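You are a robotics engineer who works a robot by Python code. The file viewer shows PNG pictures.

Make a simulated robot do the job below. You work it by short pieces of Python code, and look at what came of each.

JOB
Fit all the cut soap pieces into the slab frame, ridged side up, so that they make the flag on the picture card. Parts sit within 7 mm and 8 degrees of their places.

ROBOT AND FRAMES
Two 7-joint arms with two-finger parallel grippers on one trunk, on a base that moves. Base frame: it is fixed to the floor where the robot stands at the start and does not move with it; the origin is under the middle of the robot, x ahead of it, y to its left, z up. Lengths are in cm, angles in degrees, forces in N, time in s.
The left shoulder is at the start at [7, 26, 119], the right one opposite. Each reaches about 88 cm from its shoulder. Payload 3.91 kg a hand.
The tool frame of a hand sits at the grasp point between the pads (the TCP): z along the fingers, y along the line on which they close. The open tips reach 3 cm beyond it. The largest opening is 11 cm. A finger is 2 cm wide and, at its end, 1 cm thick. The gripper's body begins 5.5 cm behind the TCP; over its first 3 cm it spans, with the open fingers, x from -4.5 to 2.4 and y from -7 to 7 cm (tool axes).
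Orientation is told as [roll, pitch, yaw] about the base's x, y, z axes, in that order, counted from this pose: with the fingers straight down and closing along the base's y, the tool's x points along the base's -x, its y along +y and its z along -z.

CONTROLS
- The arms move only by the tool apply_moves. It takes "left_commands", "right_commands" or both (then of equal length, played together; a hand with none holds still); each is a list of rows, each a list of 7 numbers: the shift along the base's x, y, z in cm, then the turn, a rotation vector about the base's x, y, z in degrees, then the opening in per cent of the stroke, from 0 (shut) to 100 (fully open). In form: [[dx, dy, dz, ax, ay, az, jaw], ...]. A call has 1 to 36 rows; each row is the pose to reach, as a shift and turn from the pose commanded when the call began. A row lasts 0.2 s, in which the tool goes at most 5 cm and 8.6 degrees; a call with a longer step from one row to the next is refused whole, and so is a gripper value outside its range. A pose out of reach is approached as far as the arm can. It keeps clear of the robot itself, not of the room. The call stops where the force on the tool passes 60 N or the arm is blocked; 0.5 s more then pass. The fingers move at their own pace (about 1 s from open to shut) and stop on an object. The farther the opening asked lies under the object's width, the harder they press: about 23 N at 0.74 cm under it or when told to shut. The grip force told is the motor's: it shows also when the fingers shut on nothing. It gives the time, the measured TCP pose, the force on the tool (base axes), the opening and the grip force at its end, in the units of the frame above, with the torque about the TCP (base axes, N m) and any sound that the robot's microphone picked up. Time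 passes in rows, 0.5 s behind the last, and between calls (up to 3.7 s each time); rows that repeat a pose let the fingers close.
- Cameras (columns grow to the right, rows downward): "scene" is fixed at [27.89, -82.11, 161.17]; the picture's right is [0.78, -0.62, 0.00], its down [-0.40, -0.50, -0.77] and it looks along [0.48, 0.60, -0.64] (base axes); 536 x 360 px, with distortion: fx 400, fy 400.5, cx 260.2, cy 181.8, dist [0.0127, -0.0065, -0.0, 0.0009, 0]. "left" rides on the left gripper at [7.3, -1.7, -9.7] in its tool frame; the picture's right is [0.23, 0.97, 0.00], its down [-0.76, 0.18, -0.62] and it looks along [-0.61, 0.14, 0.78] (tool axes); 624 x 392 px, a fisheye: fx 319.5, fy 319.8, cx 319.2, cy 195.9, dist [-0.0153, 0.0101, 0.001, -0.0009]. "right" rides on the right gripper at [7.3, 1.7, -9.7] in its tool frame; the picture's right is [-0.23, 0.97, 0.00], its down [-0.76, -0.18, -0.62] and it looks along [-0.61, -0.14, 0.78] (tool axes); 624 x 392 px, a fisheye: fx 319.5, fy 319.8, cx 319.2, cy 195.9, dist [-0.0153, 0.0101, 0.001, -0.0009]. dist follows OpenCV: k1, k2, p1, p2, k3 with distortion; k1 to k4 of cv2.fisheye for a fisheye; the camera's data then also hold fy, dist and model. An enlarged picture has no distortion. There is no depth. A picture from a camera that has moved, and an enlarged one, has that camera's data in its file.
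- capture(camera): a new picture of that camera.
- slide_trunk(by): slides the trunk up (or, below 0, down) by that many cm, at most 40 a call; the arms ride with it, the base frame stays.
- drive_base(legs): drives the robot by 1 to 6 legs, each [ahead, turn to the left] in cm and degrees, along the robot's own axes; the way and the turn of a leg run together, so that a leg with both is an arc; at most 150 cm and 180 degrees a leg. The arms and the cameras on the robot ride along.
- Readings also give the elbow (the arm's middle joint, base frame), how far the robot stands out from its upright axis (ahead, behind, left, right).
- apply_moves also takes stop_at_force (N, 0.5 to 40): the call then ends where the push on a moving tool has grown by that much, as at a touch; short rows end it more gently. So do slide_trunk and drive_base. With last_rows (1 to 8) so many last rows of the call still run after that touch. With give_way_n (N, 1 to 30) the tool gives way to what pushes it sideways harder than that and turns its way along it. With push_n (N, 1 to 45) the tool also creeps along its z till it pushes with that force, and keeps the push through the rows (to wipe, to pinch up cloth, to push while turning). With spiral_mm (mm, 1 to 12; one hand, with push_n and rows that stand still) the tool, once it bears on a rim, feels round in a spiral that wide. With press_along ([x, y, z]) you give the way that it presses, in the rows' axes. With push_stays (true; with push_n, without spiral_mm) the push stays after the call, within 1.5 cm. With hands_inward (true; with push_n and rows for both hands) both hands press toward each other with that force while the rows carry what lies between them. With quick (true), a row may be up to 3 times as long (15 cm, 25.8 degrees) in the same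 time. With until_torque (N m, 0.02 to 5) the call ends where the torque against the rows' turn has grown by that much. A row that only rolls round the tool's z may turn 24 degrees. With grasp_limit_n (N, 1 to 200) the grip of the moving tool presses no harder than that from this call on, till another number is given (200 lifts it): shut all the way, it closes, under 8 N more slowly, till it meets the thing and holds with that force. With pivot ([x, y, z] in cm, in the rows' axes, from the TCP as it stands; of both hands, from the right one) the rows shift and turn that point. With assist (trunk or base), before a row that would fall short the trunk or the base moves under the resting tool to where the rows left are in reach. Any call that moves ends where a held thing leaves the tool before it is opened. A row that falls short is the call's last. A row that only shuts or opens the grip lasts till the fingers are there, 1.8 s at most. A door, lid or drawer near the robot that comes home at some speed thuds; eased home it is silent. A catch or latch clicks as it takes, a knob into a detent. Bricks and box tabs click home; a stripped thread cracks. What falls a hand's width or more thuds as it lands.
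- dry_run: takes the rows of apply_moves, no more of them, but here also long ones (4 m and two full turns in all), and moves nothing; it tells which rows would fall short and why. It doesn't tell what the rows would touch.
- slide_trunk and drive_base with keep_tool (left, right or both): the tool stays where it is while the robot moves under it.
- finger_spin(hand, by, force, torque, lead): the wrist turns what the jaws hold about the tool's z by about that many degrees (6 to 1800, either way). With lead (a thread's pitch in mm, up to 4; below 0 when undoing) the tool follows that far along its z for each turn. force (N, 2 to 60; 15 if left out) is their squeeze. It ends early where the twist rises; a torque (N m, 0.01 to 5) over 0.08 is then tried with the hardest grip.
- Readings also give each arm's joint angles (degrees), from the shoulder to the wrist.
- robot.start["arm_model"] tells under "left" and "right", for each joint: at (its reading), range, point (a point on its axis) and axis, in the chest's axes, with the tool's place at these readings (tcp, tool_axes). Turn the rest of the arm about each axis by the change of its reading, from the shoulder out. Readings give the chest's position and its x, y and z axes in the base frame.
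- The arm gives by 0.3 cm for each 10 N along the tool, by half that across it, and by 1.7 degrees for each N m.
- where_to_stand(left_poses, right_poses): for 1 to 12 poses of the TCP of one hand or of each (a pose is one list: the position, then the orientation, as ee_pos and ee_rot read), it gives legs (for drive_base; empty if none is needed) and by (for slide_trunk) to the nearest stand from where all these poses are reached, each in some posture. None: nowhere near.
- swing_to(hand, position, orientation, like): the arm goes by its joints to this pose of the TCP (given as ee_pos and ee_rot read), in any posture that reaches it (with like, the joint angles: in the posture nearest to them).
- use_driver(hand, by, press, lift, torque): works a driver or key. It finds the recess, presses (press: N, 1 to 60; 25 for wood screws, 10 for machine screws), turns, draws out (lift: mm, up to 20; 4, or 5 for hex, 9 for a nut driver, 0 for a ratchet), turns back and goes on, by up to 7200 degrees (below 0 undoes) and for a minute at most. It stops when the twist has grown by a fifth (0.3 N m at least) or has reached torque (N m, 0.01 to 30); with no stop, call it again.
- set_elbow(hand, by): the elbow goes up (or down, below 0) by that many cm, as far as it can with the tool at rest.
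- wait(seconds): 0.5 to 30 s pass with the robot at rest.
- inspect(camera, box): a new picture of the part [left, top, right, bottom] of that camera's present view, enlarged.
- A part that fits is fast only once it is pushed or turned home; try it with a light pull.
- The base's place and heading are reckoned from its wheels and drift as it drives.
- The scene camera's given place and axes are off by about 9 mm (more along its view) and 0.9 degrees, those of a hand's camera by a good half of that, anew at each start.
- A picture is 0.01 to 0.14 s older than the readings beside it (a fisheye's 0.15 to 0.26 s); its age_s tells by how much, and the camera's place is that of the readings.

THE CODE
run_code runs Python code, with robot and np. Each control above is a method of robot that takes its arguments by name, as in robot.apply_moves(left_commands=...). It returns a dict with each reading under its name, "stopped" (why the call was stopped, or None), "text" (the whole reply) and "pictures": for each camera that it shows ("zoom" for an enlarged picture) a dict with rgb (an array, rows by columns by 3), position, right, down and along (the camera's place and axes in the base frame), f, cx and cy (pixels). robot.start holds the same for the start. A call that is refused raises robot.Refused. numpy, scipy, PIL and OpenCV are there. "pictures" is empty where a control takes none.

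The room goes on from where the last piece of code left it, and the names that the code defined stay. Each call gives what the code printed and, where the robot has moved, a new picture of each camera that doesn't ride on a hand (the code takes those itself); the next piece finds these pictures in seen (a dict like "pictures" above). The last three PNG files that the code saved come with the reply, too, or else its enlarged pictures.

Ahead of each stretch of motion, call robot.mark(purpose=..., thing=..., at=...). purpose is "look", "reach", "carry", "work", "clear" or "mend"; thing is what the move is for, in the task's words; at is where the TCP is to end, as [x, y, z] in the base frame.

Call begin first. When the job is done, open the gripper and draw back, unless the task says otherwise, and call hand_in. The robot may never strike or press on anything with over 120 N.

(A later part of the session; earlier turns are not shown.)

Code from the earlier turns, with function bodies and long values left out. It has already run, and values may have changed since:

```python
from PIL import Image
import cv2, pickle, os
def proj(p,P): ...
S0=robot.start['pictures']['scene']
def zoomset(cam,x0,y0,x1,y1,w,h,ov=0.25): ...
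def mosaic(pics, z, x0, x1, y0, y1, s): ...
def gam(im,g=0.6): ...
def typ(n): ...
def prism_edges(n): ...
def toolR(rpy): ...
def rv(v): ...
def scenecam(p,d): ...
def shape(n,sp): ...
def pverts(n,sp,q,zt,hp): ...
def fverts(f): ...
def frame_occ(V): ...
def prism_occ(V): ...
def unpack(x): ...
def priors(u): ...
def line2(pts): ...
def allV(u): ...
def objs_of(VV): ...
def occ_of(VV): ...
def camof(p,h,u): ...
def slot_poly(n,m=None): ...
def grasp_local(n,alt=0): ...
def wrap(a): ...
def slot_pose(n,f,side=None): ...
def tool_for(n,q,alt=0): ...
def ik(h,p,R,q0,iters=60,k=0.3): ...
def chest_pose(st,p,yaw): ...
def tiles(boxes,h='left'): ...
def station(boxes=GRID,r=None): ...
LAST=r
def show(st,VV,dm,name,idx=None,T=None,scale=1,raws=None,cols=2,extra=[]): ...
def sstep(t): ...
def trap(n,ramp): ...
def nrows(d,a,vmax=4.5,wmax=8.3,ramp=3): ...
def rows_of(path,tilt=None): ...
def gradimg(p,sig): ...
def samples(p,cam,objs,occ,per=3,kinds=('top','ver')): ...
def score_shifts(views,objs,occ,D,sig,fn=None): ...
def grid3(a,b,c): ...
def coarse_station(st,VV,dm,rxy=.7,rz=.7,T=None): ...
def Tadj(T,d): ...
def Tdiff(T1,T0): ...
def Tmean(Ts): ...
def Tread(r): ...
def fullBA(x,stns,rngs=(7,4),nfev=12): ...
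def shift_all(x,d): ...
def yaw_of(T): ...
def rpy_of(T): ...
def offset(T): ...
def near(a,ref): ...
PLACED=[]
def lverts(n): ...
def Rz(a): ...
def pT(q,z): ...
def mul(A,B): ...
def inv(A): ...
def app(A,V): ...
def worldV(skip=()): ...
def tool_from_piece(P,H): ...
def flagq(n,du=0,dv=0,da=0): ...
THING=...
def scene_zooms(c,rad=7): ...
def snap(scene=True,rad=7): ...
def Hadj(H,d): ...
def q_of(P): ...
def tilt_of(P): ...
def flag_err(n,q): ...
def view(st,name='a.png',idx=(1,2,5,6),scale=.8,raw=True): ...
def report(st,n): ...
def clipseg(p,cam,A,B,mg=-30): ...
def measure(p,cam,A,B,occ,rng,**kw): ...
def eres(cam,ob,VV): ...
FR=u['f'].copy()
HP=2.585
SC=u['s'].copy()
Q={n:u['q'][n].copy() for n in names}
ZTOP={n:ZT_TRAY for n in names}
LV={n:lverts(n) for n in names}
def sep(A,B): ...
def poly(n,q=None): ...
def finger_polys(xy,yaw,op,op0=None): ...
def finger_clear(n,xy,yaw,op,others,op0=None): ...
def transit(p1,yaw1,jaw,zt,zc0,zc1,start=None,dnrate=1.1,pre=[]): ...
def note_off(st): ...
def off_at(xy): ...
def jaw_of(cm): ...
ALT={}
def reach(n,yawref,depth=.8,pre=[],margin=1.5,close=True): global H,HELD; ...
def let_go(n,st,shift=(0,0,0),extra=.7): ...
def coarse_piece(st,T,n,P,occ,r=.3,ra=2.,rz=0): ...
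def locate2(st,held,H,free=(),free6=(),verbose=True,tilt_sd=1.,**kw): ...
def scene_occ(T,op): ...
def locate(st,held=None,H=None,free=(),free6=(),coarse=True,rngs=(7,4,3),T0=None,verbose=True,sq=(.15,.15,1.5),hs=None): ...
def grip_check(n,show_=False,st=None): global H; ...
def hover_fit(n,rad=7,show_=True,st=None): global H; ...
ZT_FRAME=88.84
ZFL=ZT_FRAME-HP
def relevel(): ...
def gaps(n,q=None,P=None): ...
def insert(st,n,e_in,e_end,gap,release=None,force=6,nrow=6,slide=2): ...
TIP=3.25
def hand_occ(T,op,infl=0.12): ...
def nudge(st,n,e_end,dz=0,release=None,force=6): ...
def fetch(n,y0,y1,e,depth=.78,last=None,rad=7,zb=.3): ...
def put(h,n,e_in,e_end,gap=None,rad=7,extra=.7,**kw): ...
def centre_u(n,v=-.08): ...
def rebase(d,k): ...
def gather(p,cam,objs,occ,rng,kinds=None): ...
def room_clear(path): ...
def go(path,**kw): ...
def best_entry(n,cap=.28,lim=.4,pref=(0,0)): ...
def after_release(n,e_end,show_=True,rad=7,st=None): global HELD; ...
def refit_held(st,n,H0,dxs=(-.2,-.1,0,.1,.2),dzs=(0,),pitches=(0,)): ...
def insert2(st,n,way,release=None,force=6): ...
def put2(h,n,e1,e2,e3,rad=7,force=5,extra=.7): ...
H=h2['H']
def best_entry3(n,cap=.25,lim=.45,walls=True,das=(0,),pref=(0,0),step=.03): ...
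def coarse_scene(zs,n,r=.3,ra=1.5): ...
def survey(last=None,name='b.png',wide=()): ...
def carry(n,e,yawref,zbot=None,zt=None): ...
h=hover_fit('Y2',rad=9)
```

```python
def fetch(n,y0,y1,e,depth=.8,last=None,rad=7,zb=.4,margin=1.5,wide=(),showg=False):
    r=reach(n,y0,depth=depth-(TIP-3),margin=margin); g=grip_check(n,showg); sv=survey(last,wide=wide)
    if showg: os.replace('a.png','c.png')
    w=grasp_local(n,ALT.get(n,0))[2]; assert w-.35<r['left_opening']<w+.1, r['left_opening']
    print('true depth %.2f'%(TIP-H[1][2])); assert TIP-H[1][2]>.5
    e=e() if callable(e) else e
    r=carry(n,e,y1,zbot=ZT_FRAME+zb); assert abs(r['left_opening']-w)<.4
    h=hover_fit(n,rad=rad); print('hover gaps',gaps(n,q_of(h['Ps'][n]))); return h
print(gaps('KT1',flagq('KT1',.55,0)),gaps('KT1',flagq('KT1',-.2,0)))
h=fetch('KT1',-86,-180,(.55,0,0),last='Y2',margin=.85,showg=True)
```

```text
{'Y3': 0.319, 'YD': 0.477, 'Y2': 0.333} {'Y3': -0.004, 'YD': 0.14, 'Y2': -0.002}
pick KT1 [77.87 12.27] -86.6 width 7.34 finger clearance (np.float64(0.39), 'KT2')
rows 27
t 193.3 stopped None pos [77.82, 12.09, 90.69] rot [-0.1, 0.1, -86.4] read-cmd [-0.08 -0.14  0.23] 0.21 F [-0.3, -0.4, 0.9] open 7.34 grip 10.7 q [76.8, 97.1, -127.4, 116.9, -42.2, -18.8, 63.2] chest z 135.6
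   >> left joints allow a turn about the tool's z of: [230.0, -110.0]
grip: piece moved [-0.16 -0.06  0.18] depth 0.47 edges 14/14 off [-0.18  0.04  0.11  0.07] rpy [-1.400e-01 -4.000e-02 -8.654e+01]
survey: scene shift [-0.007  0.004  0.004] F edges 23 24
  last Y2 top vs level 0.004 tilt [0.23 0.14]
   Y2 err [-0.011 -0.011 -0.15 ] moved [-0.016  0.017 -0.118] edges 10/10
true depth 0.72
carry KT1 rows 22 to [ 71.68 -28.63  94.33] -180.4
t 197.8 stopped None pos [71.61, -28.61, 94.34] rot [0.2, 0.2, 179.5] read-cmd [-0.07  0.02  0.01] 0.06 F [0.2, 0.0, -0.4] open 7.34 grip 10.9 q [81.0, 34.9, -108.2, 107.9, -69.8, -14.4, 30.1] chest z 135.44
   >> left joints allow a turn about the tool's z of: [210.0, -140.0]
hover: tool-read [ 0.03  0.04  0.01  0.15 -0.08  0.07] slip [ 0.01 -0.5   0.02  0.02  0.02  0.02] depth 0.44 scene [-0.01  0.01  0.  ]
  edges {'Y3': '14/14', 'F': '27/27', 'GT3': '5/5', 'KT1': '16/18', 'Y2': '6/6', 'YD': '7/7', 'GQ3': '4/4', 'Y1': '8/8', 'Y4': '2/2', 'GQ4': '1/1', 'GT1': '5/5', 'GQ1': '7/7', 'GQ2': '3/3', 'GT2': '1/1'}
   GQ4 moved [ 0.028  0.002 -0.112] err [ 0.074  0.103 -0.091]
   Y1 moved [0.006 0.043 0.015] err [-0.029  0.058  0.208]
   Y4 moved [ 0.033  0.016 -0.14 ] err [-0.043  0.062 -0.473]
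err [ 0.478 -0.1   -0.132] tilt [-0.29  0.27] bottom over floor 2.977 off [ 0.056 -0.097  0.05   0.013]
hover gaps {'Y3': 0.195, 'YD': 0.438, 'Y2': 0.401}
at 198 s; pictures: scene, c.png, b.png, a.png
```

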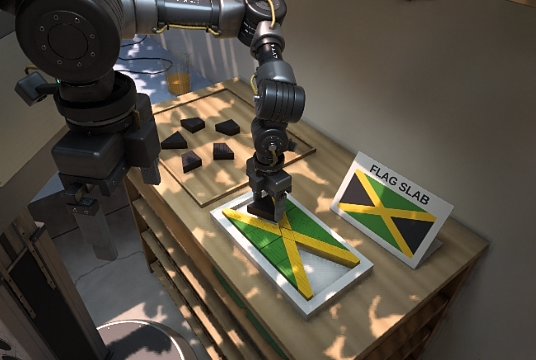

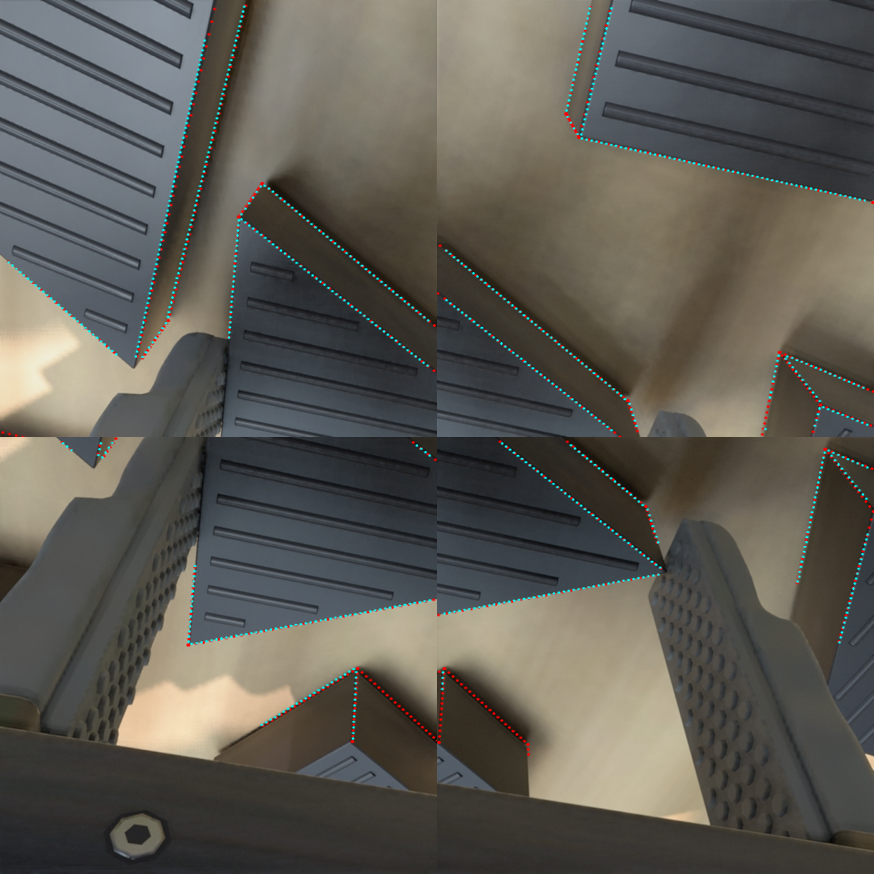

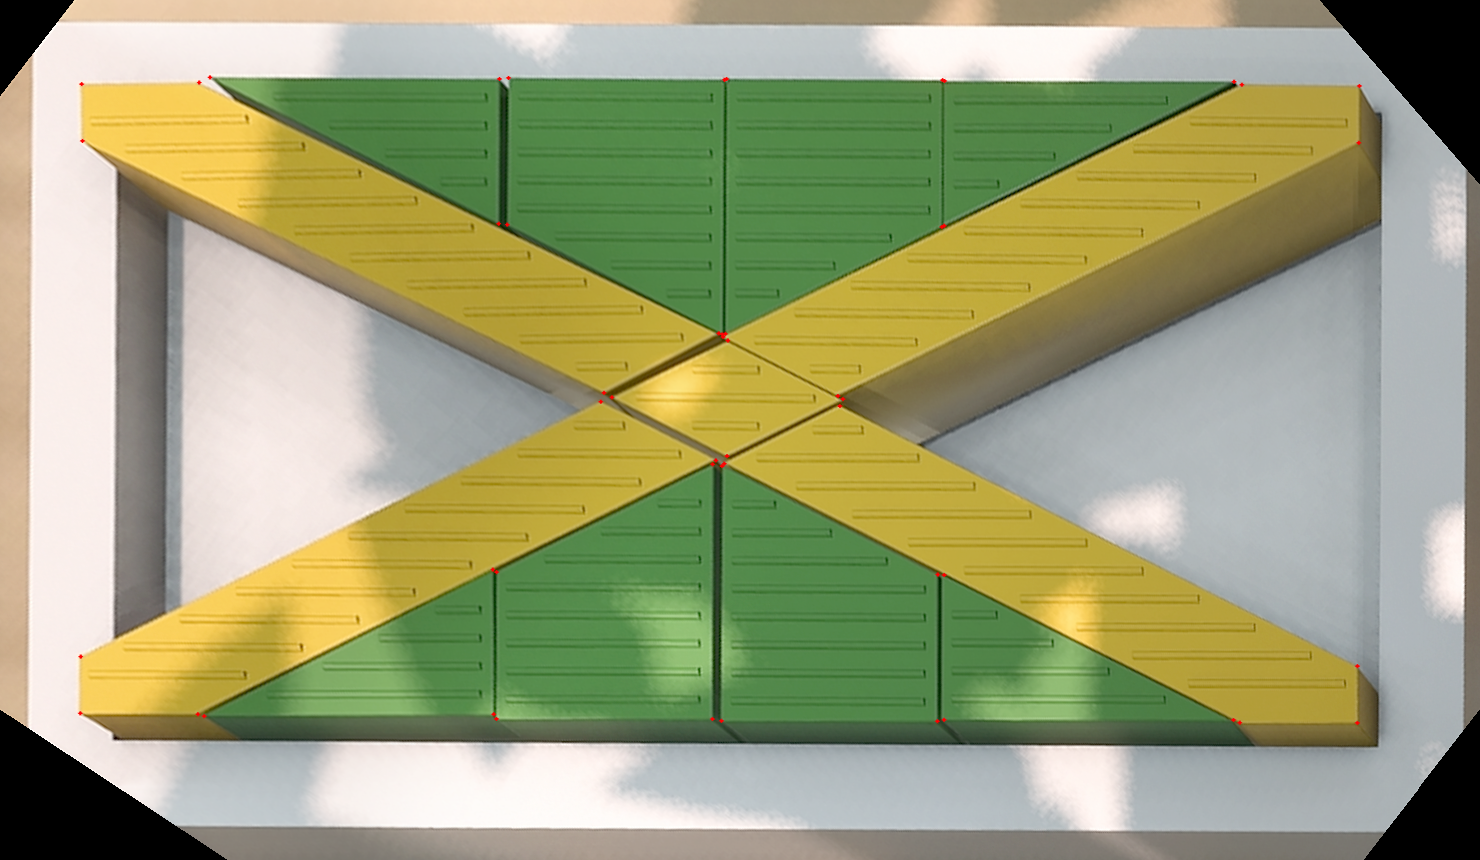

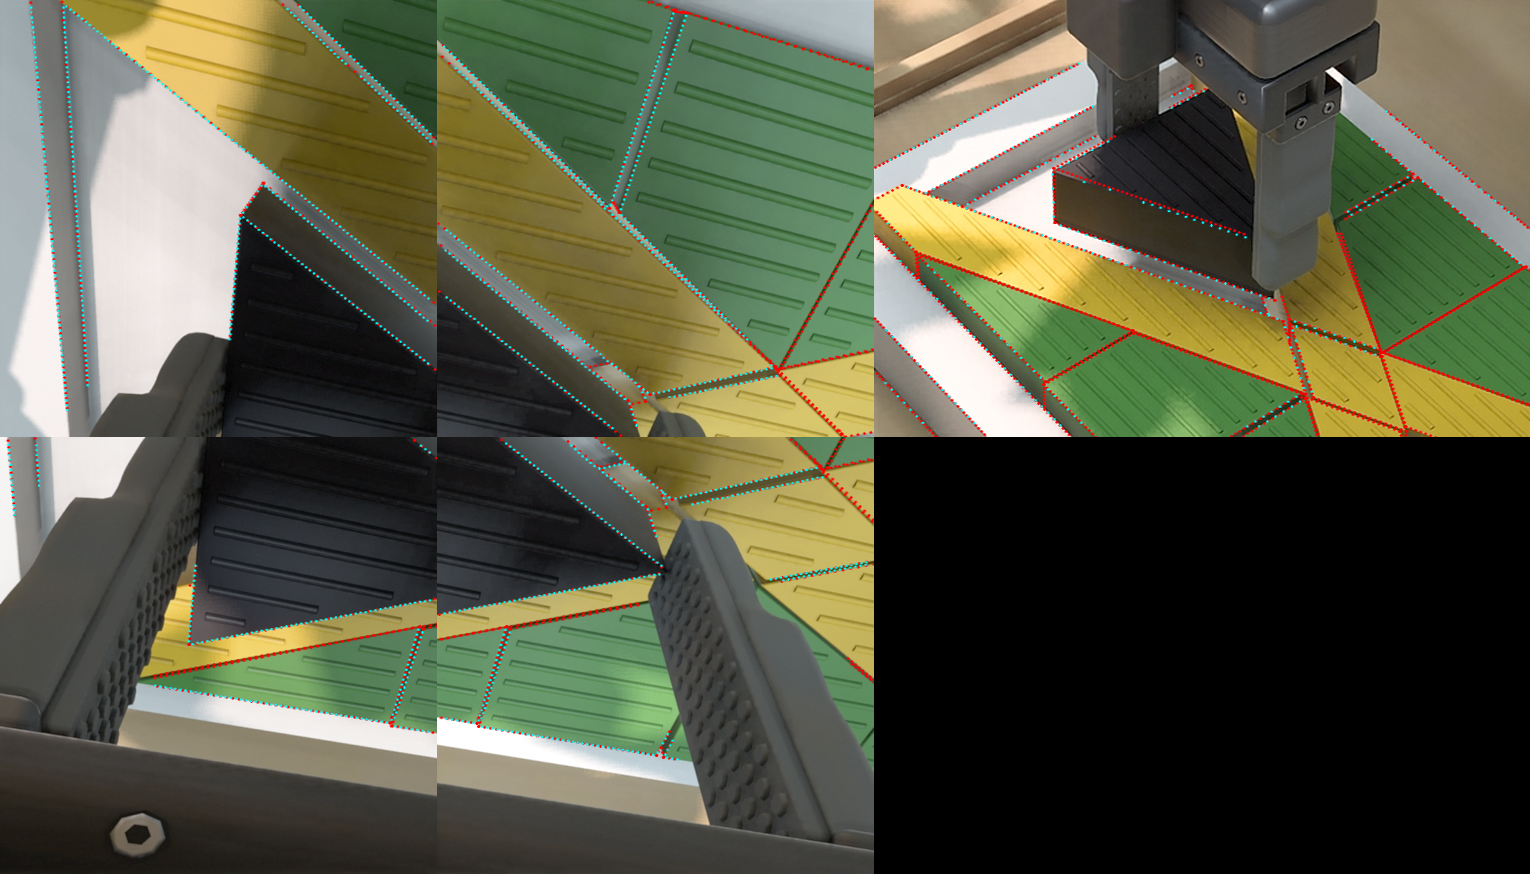

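```python
def put_tri(h,n,e1,e3,force=6):
    e1=np.array(e1,float);e3=np.array(e3,float); P=h['Ps'][n]; z0=P[1][2]-HP-ZFL; gap=TIP-h['H'][1][2]+.25
    print('entry',gaps(n,flagq(n,*e1)),'end',gaps(n,flagq(n,*e3)))
    m=lambda s:e1+(e3-e1)*s; ef=e3+[.05,0,0]
    way=[(e1,z0-.1),(e1,2.55),(m(.05),2.1),(m(.25),1.62),(m(.5),gap+.25),(m(.75),gap+.03),(m(.93),gap),(e3,gap),(ef,gap)]
    r=insert2(h,n,way,release=jaw_of(LAST['left_opening']+.7),force=force)
    if r['stopped'] is None:
        e=after_release(n,ef); print('gaps',gaps(n)); return e
e=put_tri(h,'KT1',(.52,0,0),(-.24,-.04,0))
```

```text
entry {'Y3': 0.312, 'YD': 0.46, 'Y2': 0.322} end {'Y3': -0.051, 'YD': 0.085, 'Y2': 0.02}
insert: shift [-0.06 -0.67 -2.03] rows 11
t 200.6 stopped None pos [71.66, -29.29, 92.26] rot [0.0, -0.1, 179.6] read-cmd [ 0.04  0.   -0.03] 0.03 F [0.2, -0.1, -0.3] open 8.02 grip 0.1 q [78.8, 33.5, -108.5, 104.1, -68.0, -15.0, 27.7] chest z 135.44
   >> left joints allow a turn about the tool's z of: [210.0, -140.0]
released KT1 6dof err [-0.134 -0.055  0.081] top 0.021 tilt [-0.45  0.34] off [ 0.05 -0.06  0.01 -0.05]
   KT1 err [-0.132 -0.045 -0.004] moved [-0.01   0.001 -0.084] edges 6/6
gaps {'Y3': 0.023, 'YD': 0.125, 'Y2': 0.07}
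at 201 s; pictures: scene, a.png
```

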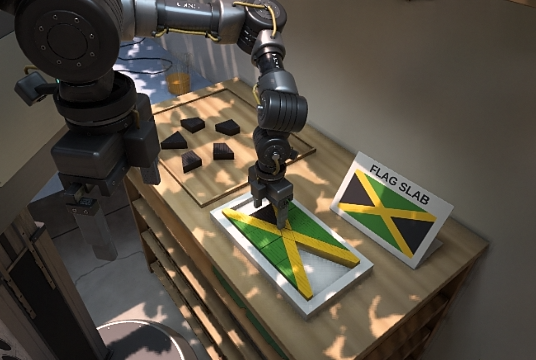

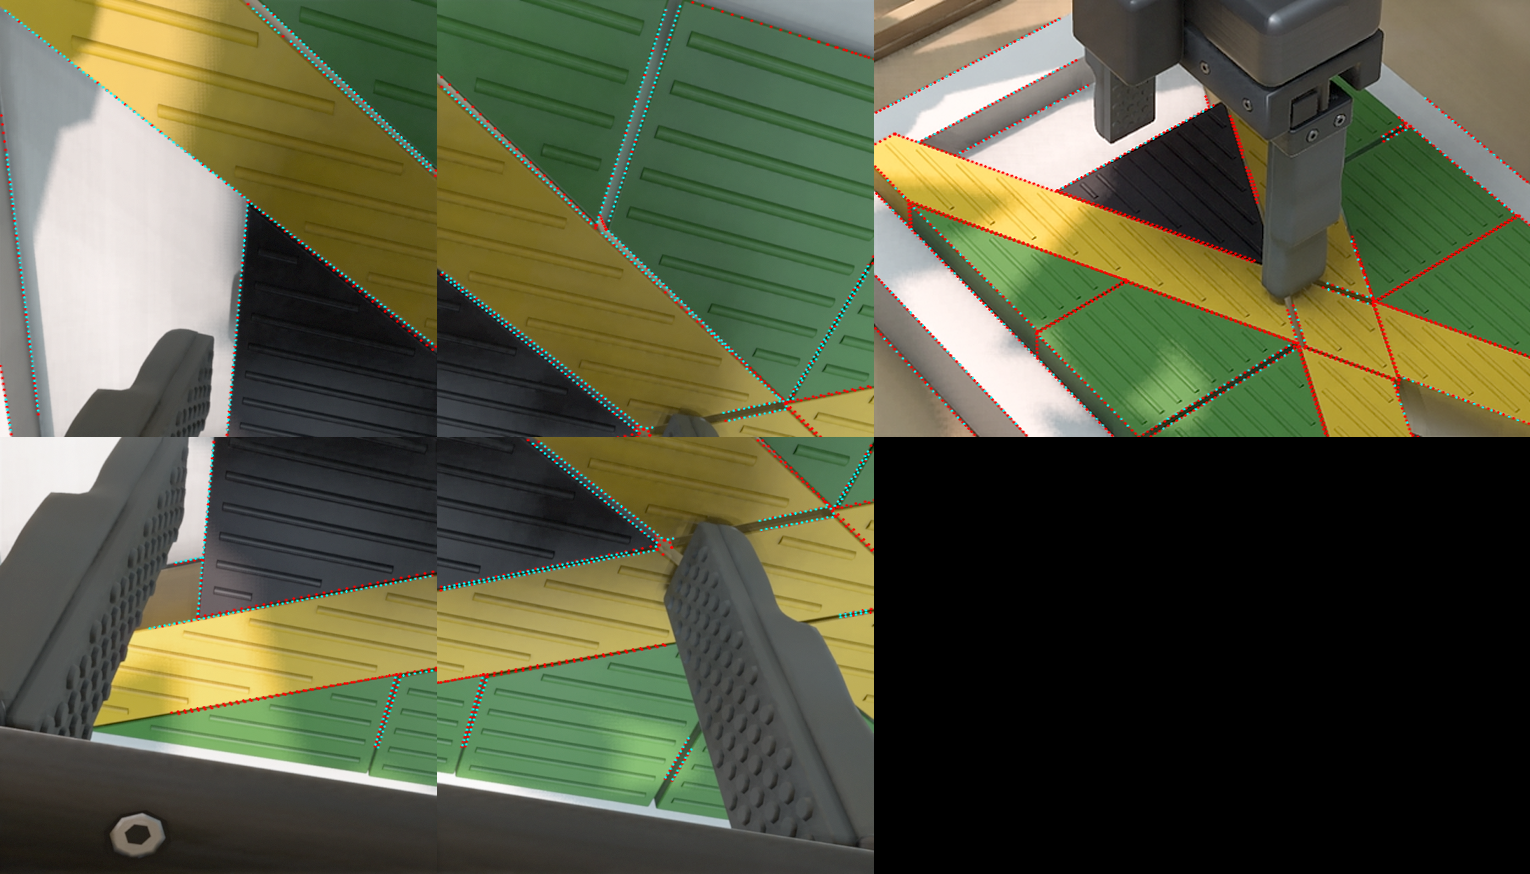

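```python
print(gaps('KT2',flagq('KT2',.5,0)),gaps('KT2',flagq('KT2',-.2,0)))
h=fetch('KT2',-97,-180,(.5,0,0),last='KT1'); print(gaps('KT2',flagq('KT2',-.2,0)))
```

```text
{'Y1': 0.384, 'Y4': 0.377, 'YD': 0.283} {'Y1': 0.073, 'Y4': 0.069, 'YD': -0.03}
pick KT2 [68.99 16.05] -97.4 width 7.34 finger clearance (np.float64(3.11), 'KQ2')
rows 19
t 205.7 stopped None pos [69.16, 15.91, 90.47] rot [-0.1, -0.1, -97.4] read-cmd [ 0.06 -0.12  0.05] 0.11 F [-0.7, 0.9, 0.1] open 7.35 grip 10.4 q [63.7, 102.3, -131.7, 126.9, -25.7, -28.4, 45.6] chest z 135.31
   >> left joints allow a turn about the tool's z of: [210.0, -120.0]
grip: piece moved [ 0.09 -0.04  0.14] depth 0.62 edges 13/14 off [-0.05 -0.04 -0.01 -0.01] rpy [ -0.12  -0.19 -97.52]
survey: scene shift [-0.006  0.004  0.004] F edges 23 24
  last KT1 top vs level 0.000 tilt [0.   0.02]
   GT2 err [0.033 0.003 0.251] moved [ 0.001  0.056 -0.01 ] edges 7/7
   Y1 err [0.01  0.062 0.187] moved [-0.012 -0.059  0.046] edges 7/7
   KT1 err [-0.132 -0.045 -0.057] moved [ 0.     0.001 -0.054] edges 1/1
true depth 0.87
carry KT2 rows 24 to [ 71.58 -43.24  94.17] -180.6
t 210.6 stopped None pos [71.35, -43.36, 94.18] rot [-0.1, 0.3, 179.7] read-cmd [-0.23 -0.12  0.01] 0.28 F [0.4, -1.0, -0.8] open 7.35 grip 10.6 q [84.3, 13.8, -111.9, 76.7, -66.2, -0.5, 22.5] chest z 135.26
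   >> left joints allow a turn about the tool's z of: [210.0, -160.0]
  wide search
hover: tool-read [ 0.05  0.11 -0.01  0.08  0.06  0.15] slip [ 0.12 -0.45  0.09  0.03 -0.01 -0.02] depth 0.65 scene [-0.01  0.01  0.01]
  edges {'Y2': '11/11', 'YD': '12/12', 'Y3': '3/3', 'GT1': '2/2', 'GT3': '1/1', 'GQ3': '4/4', 'GQ4': '5/5', 'KT1': '3/3', 'F': '25/25', 'Y1': '7/7', 'Y4': '8/9', 'GT4': '7/7', 'KT2': '12/19', 'GT2': '6/6', 'GQ2': '6/6', 'GQ1': '1/1'}
   Y2 moved [-0.003 -0.035 -0.068] err [-0.027  0.    -0.136]
err [ 0.448 -0.002  0.081] tilt [0.07 0.06] bottom over floor 3.181 off [-0.117  0.034  0.204  0.195]
hover gaps {'Y1': 0.352, 'Y4': 0.342, 'YD': 0.242}
{'Y1': 0.061, 'Y4': 0.06, 'YD': -0.056}
at 211 s; pictures: scene, b.png, a.png
```

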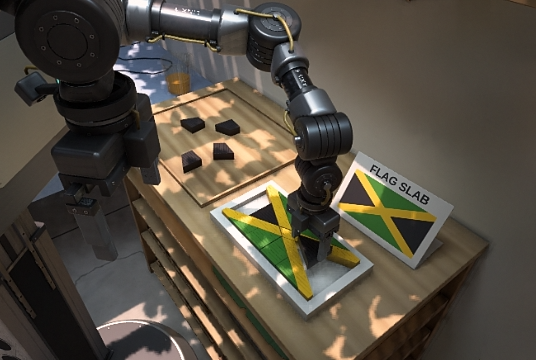

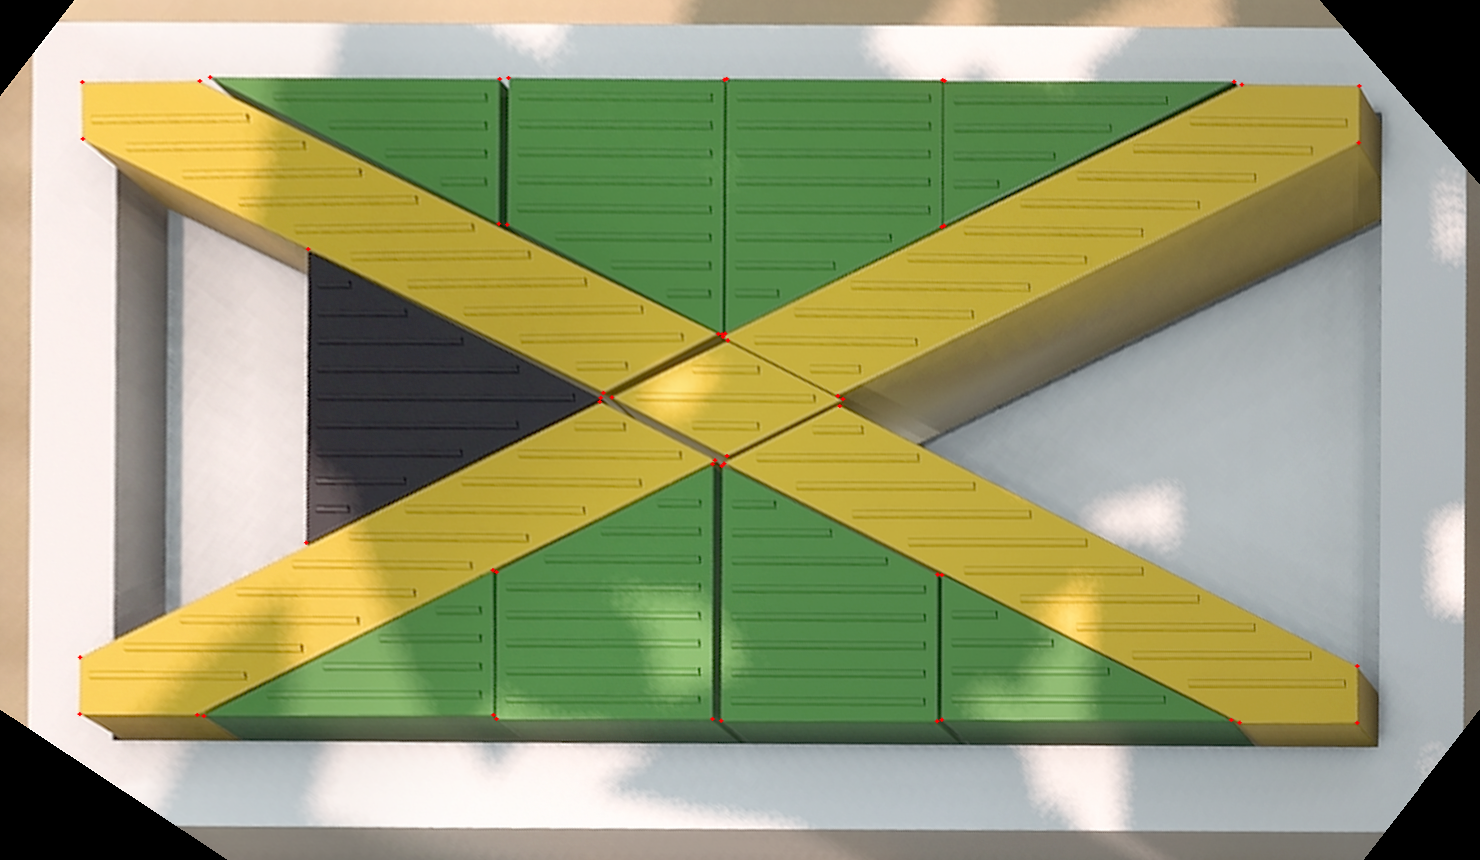

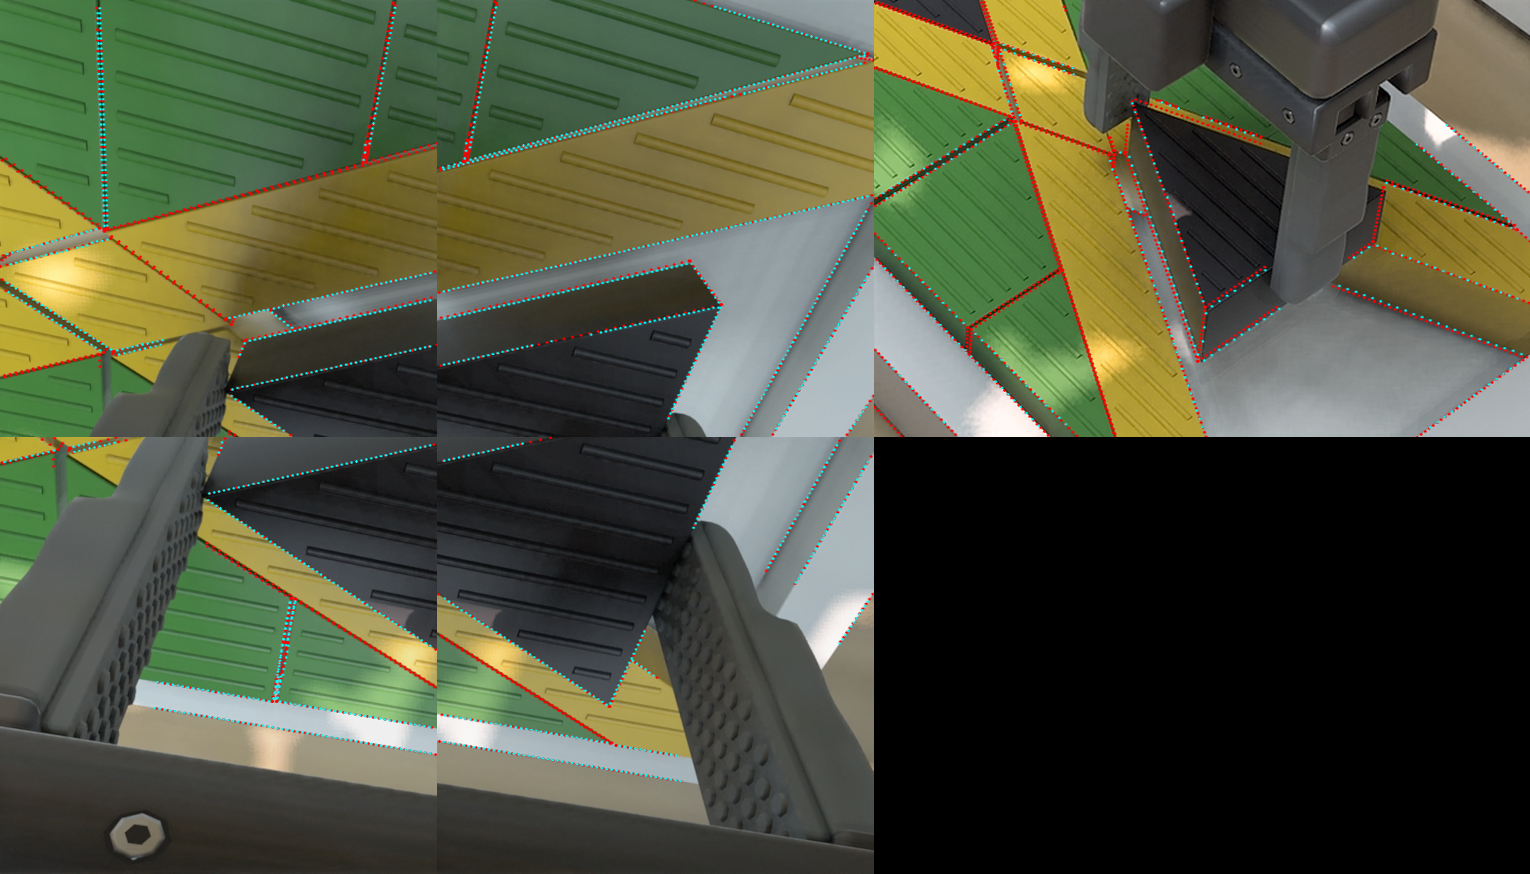

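```python
e=put_tri(h,'KT2',(.48,0,0),(-.26,0,0))
```

```text
entry {'Y1': 0.363, 'Y4': 0.36, 'YD': 0.248} end {'Y1': 0.035, 'Y4': 0.033, 'YD': -0.083}
insert: shift [ 0.01  0.66 -2.03] rows 11
t 213.2 stopped None pos [71.47, -42.53, 92.22] rot [-0.2, -0.1, 179.7] read-cmd [-0.11  0.05  0.08] 0.36 F [0.3, 1.5, -0.3] open 8.02 grip 0.1 q [82.2, 14.1, -112.5, 75.5, -64.8, -1.2, 21.2] chest z 135.26
   >> left joints allow a turn about the tool's z of: [210.0, -160.0]
released KT2 6dof err [-0.174  0.092  0.105] top -0.035 tilt [-0.14 -0.32] off [ 0.01 -0.05  0.04  0.32]
   KT2 err [-0.183  0.122  0.109] moved [0.03  0.009 0.004] edges 6/8
gaps {'Y1': 0.19, 'Y4': 0.013, 'YD': 0.033}
at 213 s; pictures: scene, a.png
```

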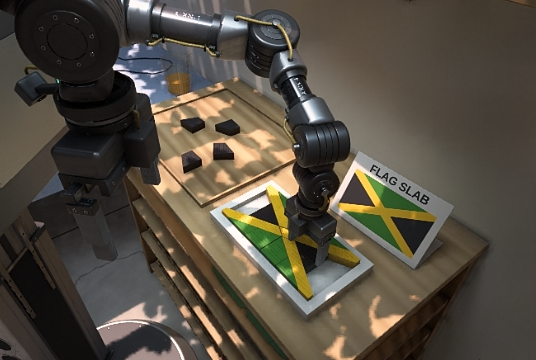

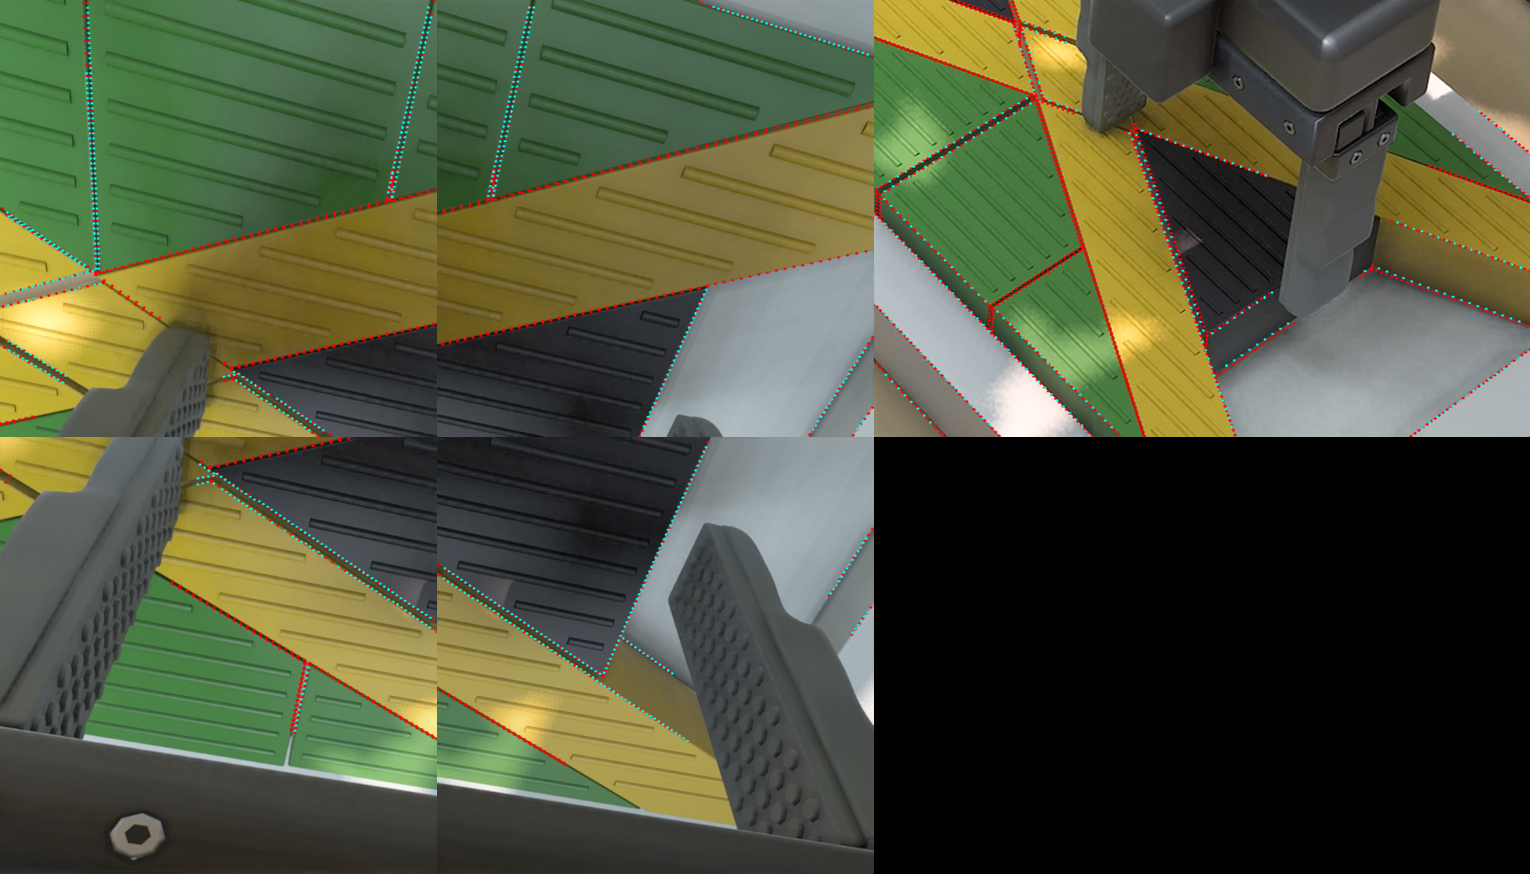

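```python
h=fetch('KQ3',-215,-180,(.0,-.2,0),last='KT2',wide=['Y4']); print(gaps('KQ3',flagq('KQ3',0,0)),{m:flag_err(m,Q[m]).round(2) for m in('Y1','Y4','KT2','YD')})
```

```text
pick KQ3 [78.79  2.88] -214.6 width 5.4 finger clearance (np.float64(4.66), 'KQ4')
rows 19
t 218.2 stopped None pos [78.76, 2.87, 90.29] rot [0.1, -0.1, 145.7] read-cmd [-0.13 -0.01 -0.14] 0.38 F [0.2, -0.2, 0.1] open 5.39 grip 9.8 q [77.7, 83.1, -124.1, 118.1, -47.8, -21.1, -48.5] chest z 135.31
   >> left joints allow a turn about the tool's z of: [120.0, -220.0]
grip: piece moved [-0.06 -0.08  0.2 ] depth 0.71 edges 9/11 off [-0.1  -0.09 -0.11  0.17] rpy [  0.15  -0.17 145.49]
survey: scene shift [-0.007  0.003  0.004] F edges 23 24
  last KT2 top vs level 0.002 tilt [ 1.64 -0.26]
   KT2 err [-0.148  0.075  0.133] moved [-0.046 -0.035  0.024] edges 6/6
true depth 0.96
carry KQ3 rows 22 to [ 73.89 -49.23  94.08] -180.4
t 222.7 stopped None pos [73.85, -49.12, 94.15] rot [-0.1, 0.1, 179.5] read-cmd [-0.04  0.11  0.07] -0.03 F [-0.1, 0.1, -1.6] open 5.39 grip 11.3 q [80.6, 3.9, -108.0, 49.2, -69.8, 4.6, 5.9] chest z 135.69
   >> left joints allow a turn about the tool's z of: [200.0, -180.0]
hover: tool-read [ 0.08 -0.03  0.02  0.07 -0.09 -0.06] slip [-0.18 -0.2  -0.05 -0.01  0.01  0.03] depth 0.68 scene [-0.01  0.01  0.01]
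  edges {'Y2': '3/3', 'YD': '6/6', 'Y3': '2/2', 'GT3': '1/1', 'GT4': '4/4', 'GQ1': '2/2', 'GQ2': '2/2', 'GQ3': '2/2', 'GQ4': '4/4', 'KT1': '1/1', 'F': '16/19', 'Y1': '7/8', 'KT2': '7/7', 'KQ3': '16/18', 'Y4': '4/4', 'GT1': '1/1', 'GT2': '1/1'}
   Y1 moved [ 0.029 -0.004 -0.058] err [0.008 0.051 0.277]
   YD moved [-0.039 -0.005  0.053] err [-0.193 -0.001 -0.259]
err [-0.109 -0.058 -0.133] tilt [ 0.15 -0.11] bottom over floor 3.005 off [ 0.069  0.095  0.082 -0.079]
hover gaps {'Y4': 0.2, 'KT2': 0.146, 'right': 0.2}
{'Y4': 0.194, 'KT2': 0.261, 'right': 0.1} {'Y1': array([0.01, 0.05, 0.28]), 'Y4': array([-0.06,  0.09, -0.07]), 'KT2': array([-0.16,  0.08,  0.12]), 'YD': array([-0.19, -0.  , -0.26])}
at 223 s; pictures: scene, b.png, a.png
```

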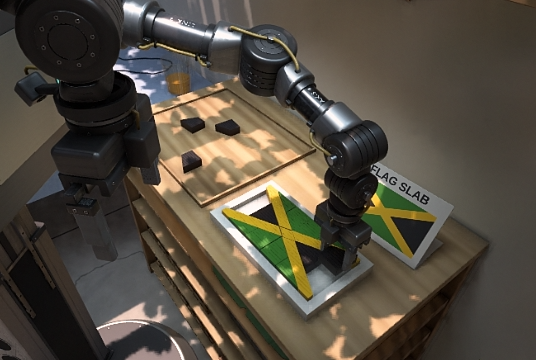

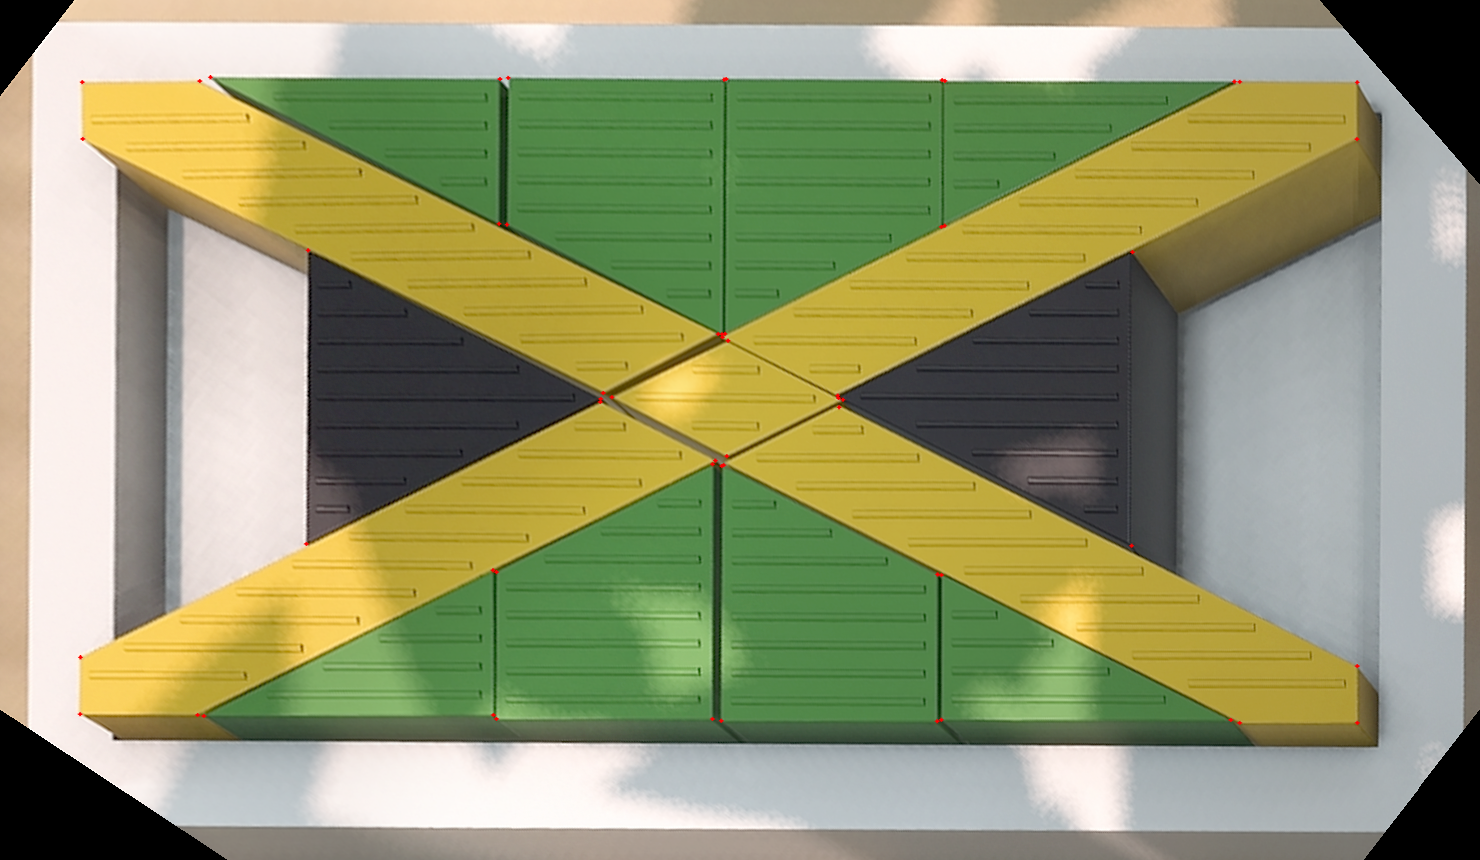

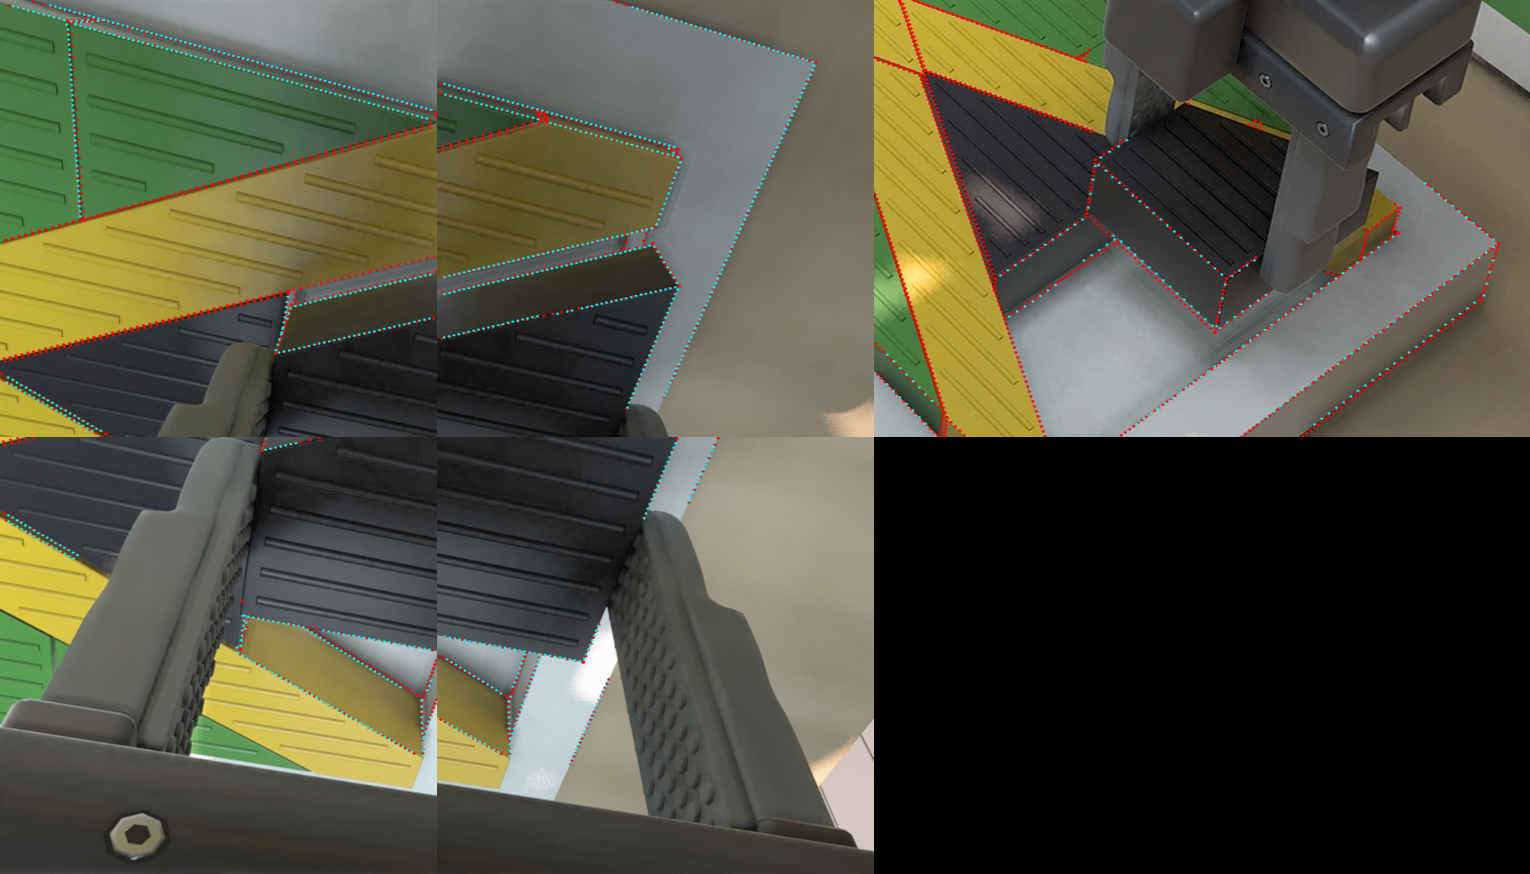

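```python
e=put2(h,'KQ3',(.02,-.1,0),(-.11,-.03,0),(-.01,.2,0))
```

```text
entry {'Y4': 0.292, 'KT2': 0.281, 'right': 0.08}
mid {'Y4': 0.172, 'KT2': 0.151, 'right': 0.21}
end {'Y4': 0.011, 'KT2': 0.251, 'right': 0.11}
insert: shift [ 0.26 -0.1  -1.86] rows 12
t 225.9 stopped None pos [74.07, -49.18, 92.34] rot [-0.1, 0.1, 179.8] read-cmd [-0.08  0.16  0.11] 0.13 F [0.5, 0.5, 0.2] open 6.28 grip 0.1 q [78.7, 2.4, -109.2, 44.7, -68.1, 5.5, 4.2] chest z 135.69
   >> left joints allow a turn about the tool's z of: [200.0, -360.0]
released KQ3 6dof err [0.008 0.139 0.469] top 0.014 tilt [ 0.15 -0.6 ] off [0.03 0.04 0.03 0.28]
   KQ3 err [0.01  0.142 0.362] moved [ 0.003 -0.002 -0.107] edges 10/11
gaps {'Y4': 0.012, 'KT2': 0.278, 'right': 0.074}
at 226 s; pictures: scene, a.png
```

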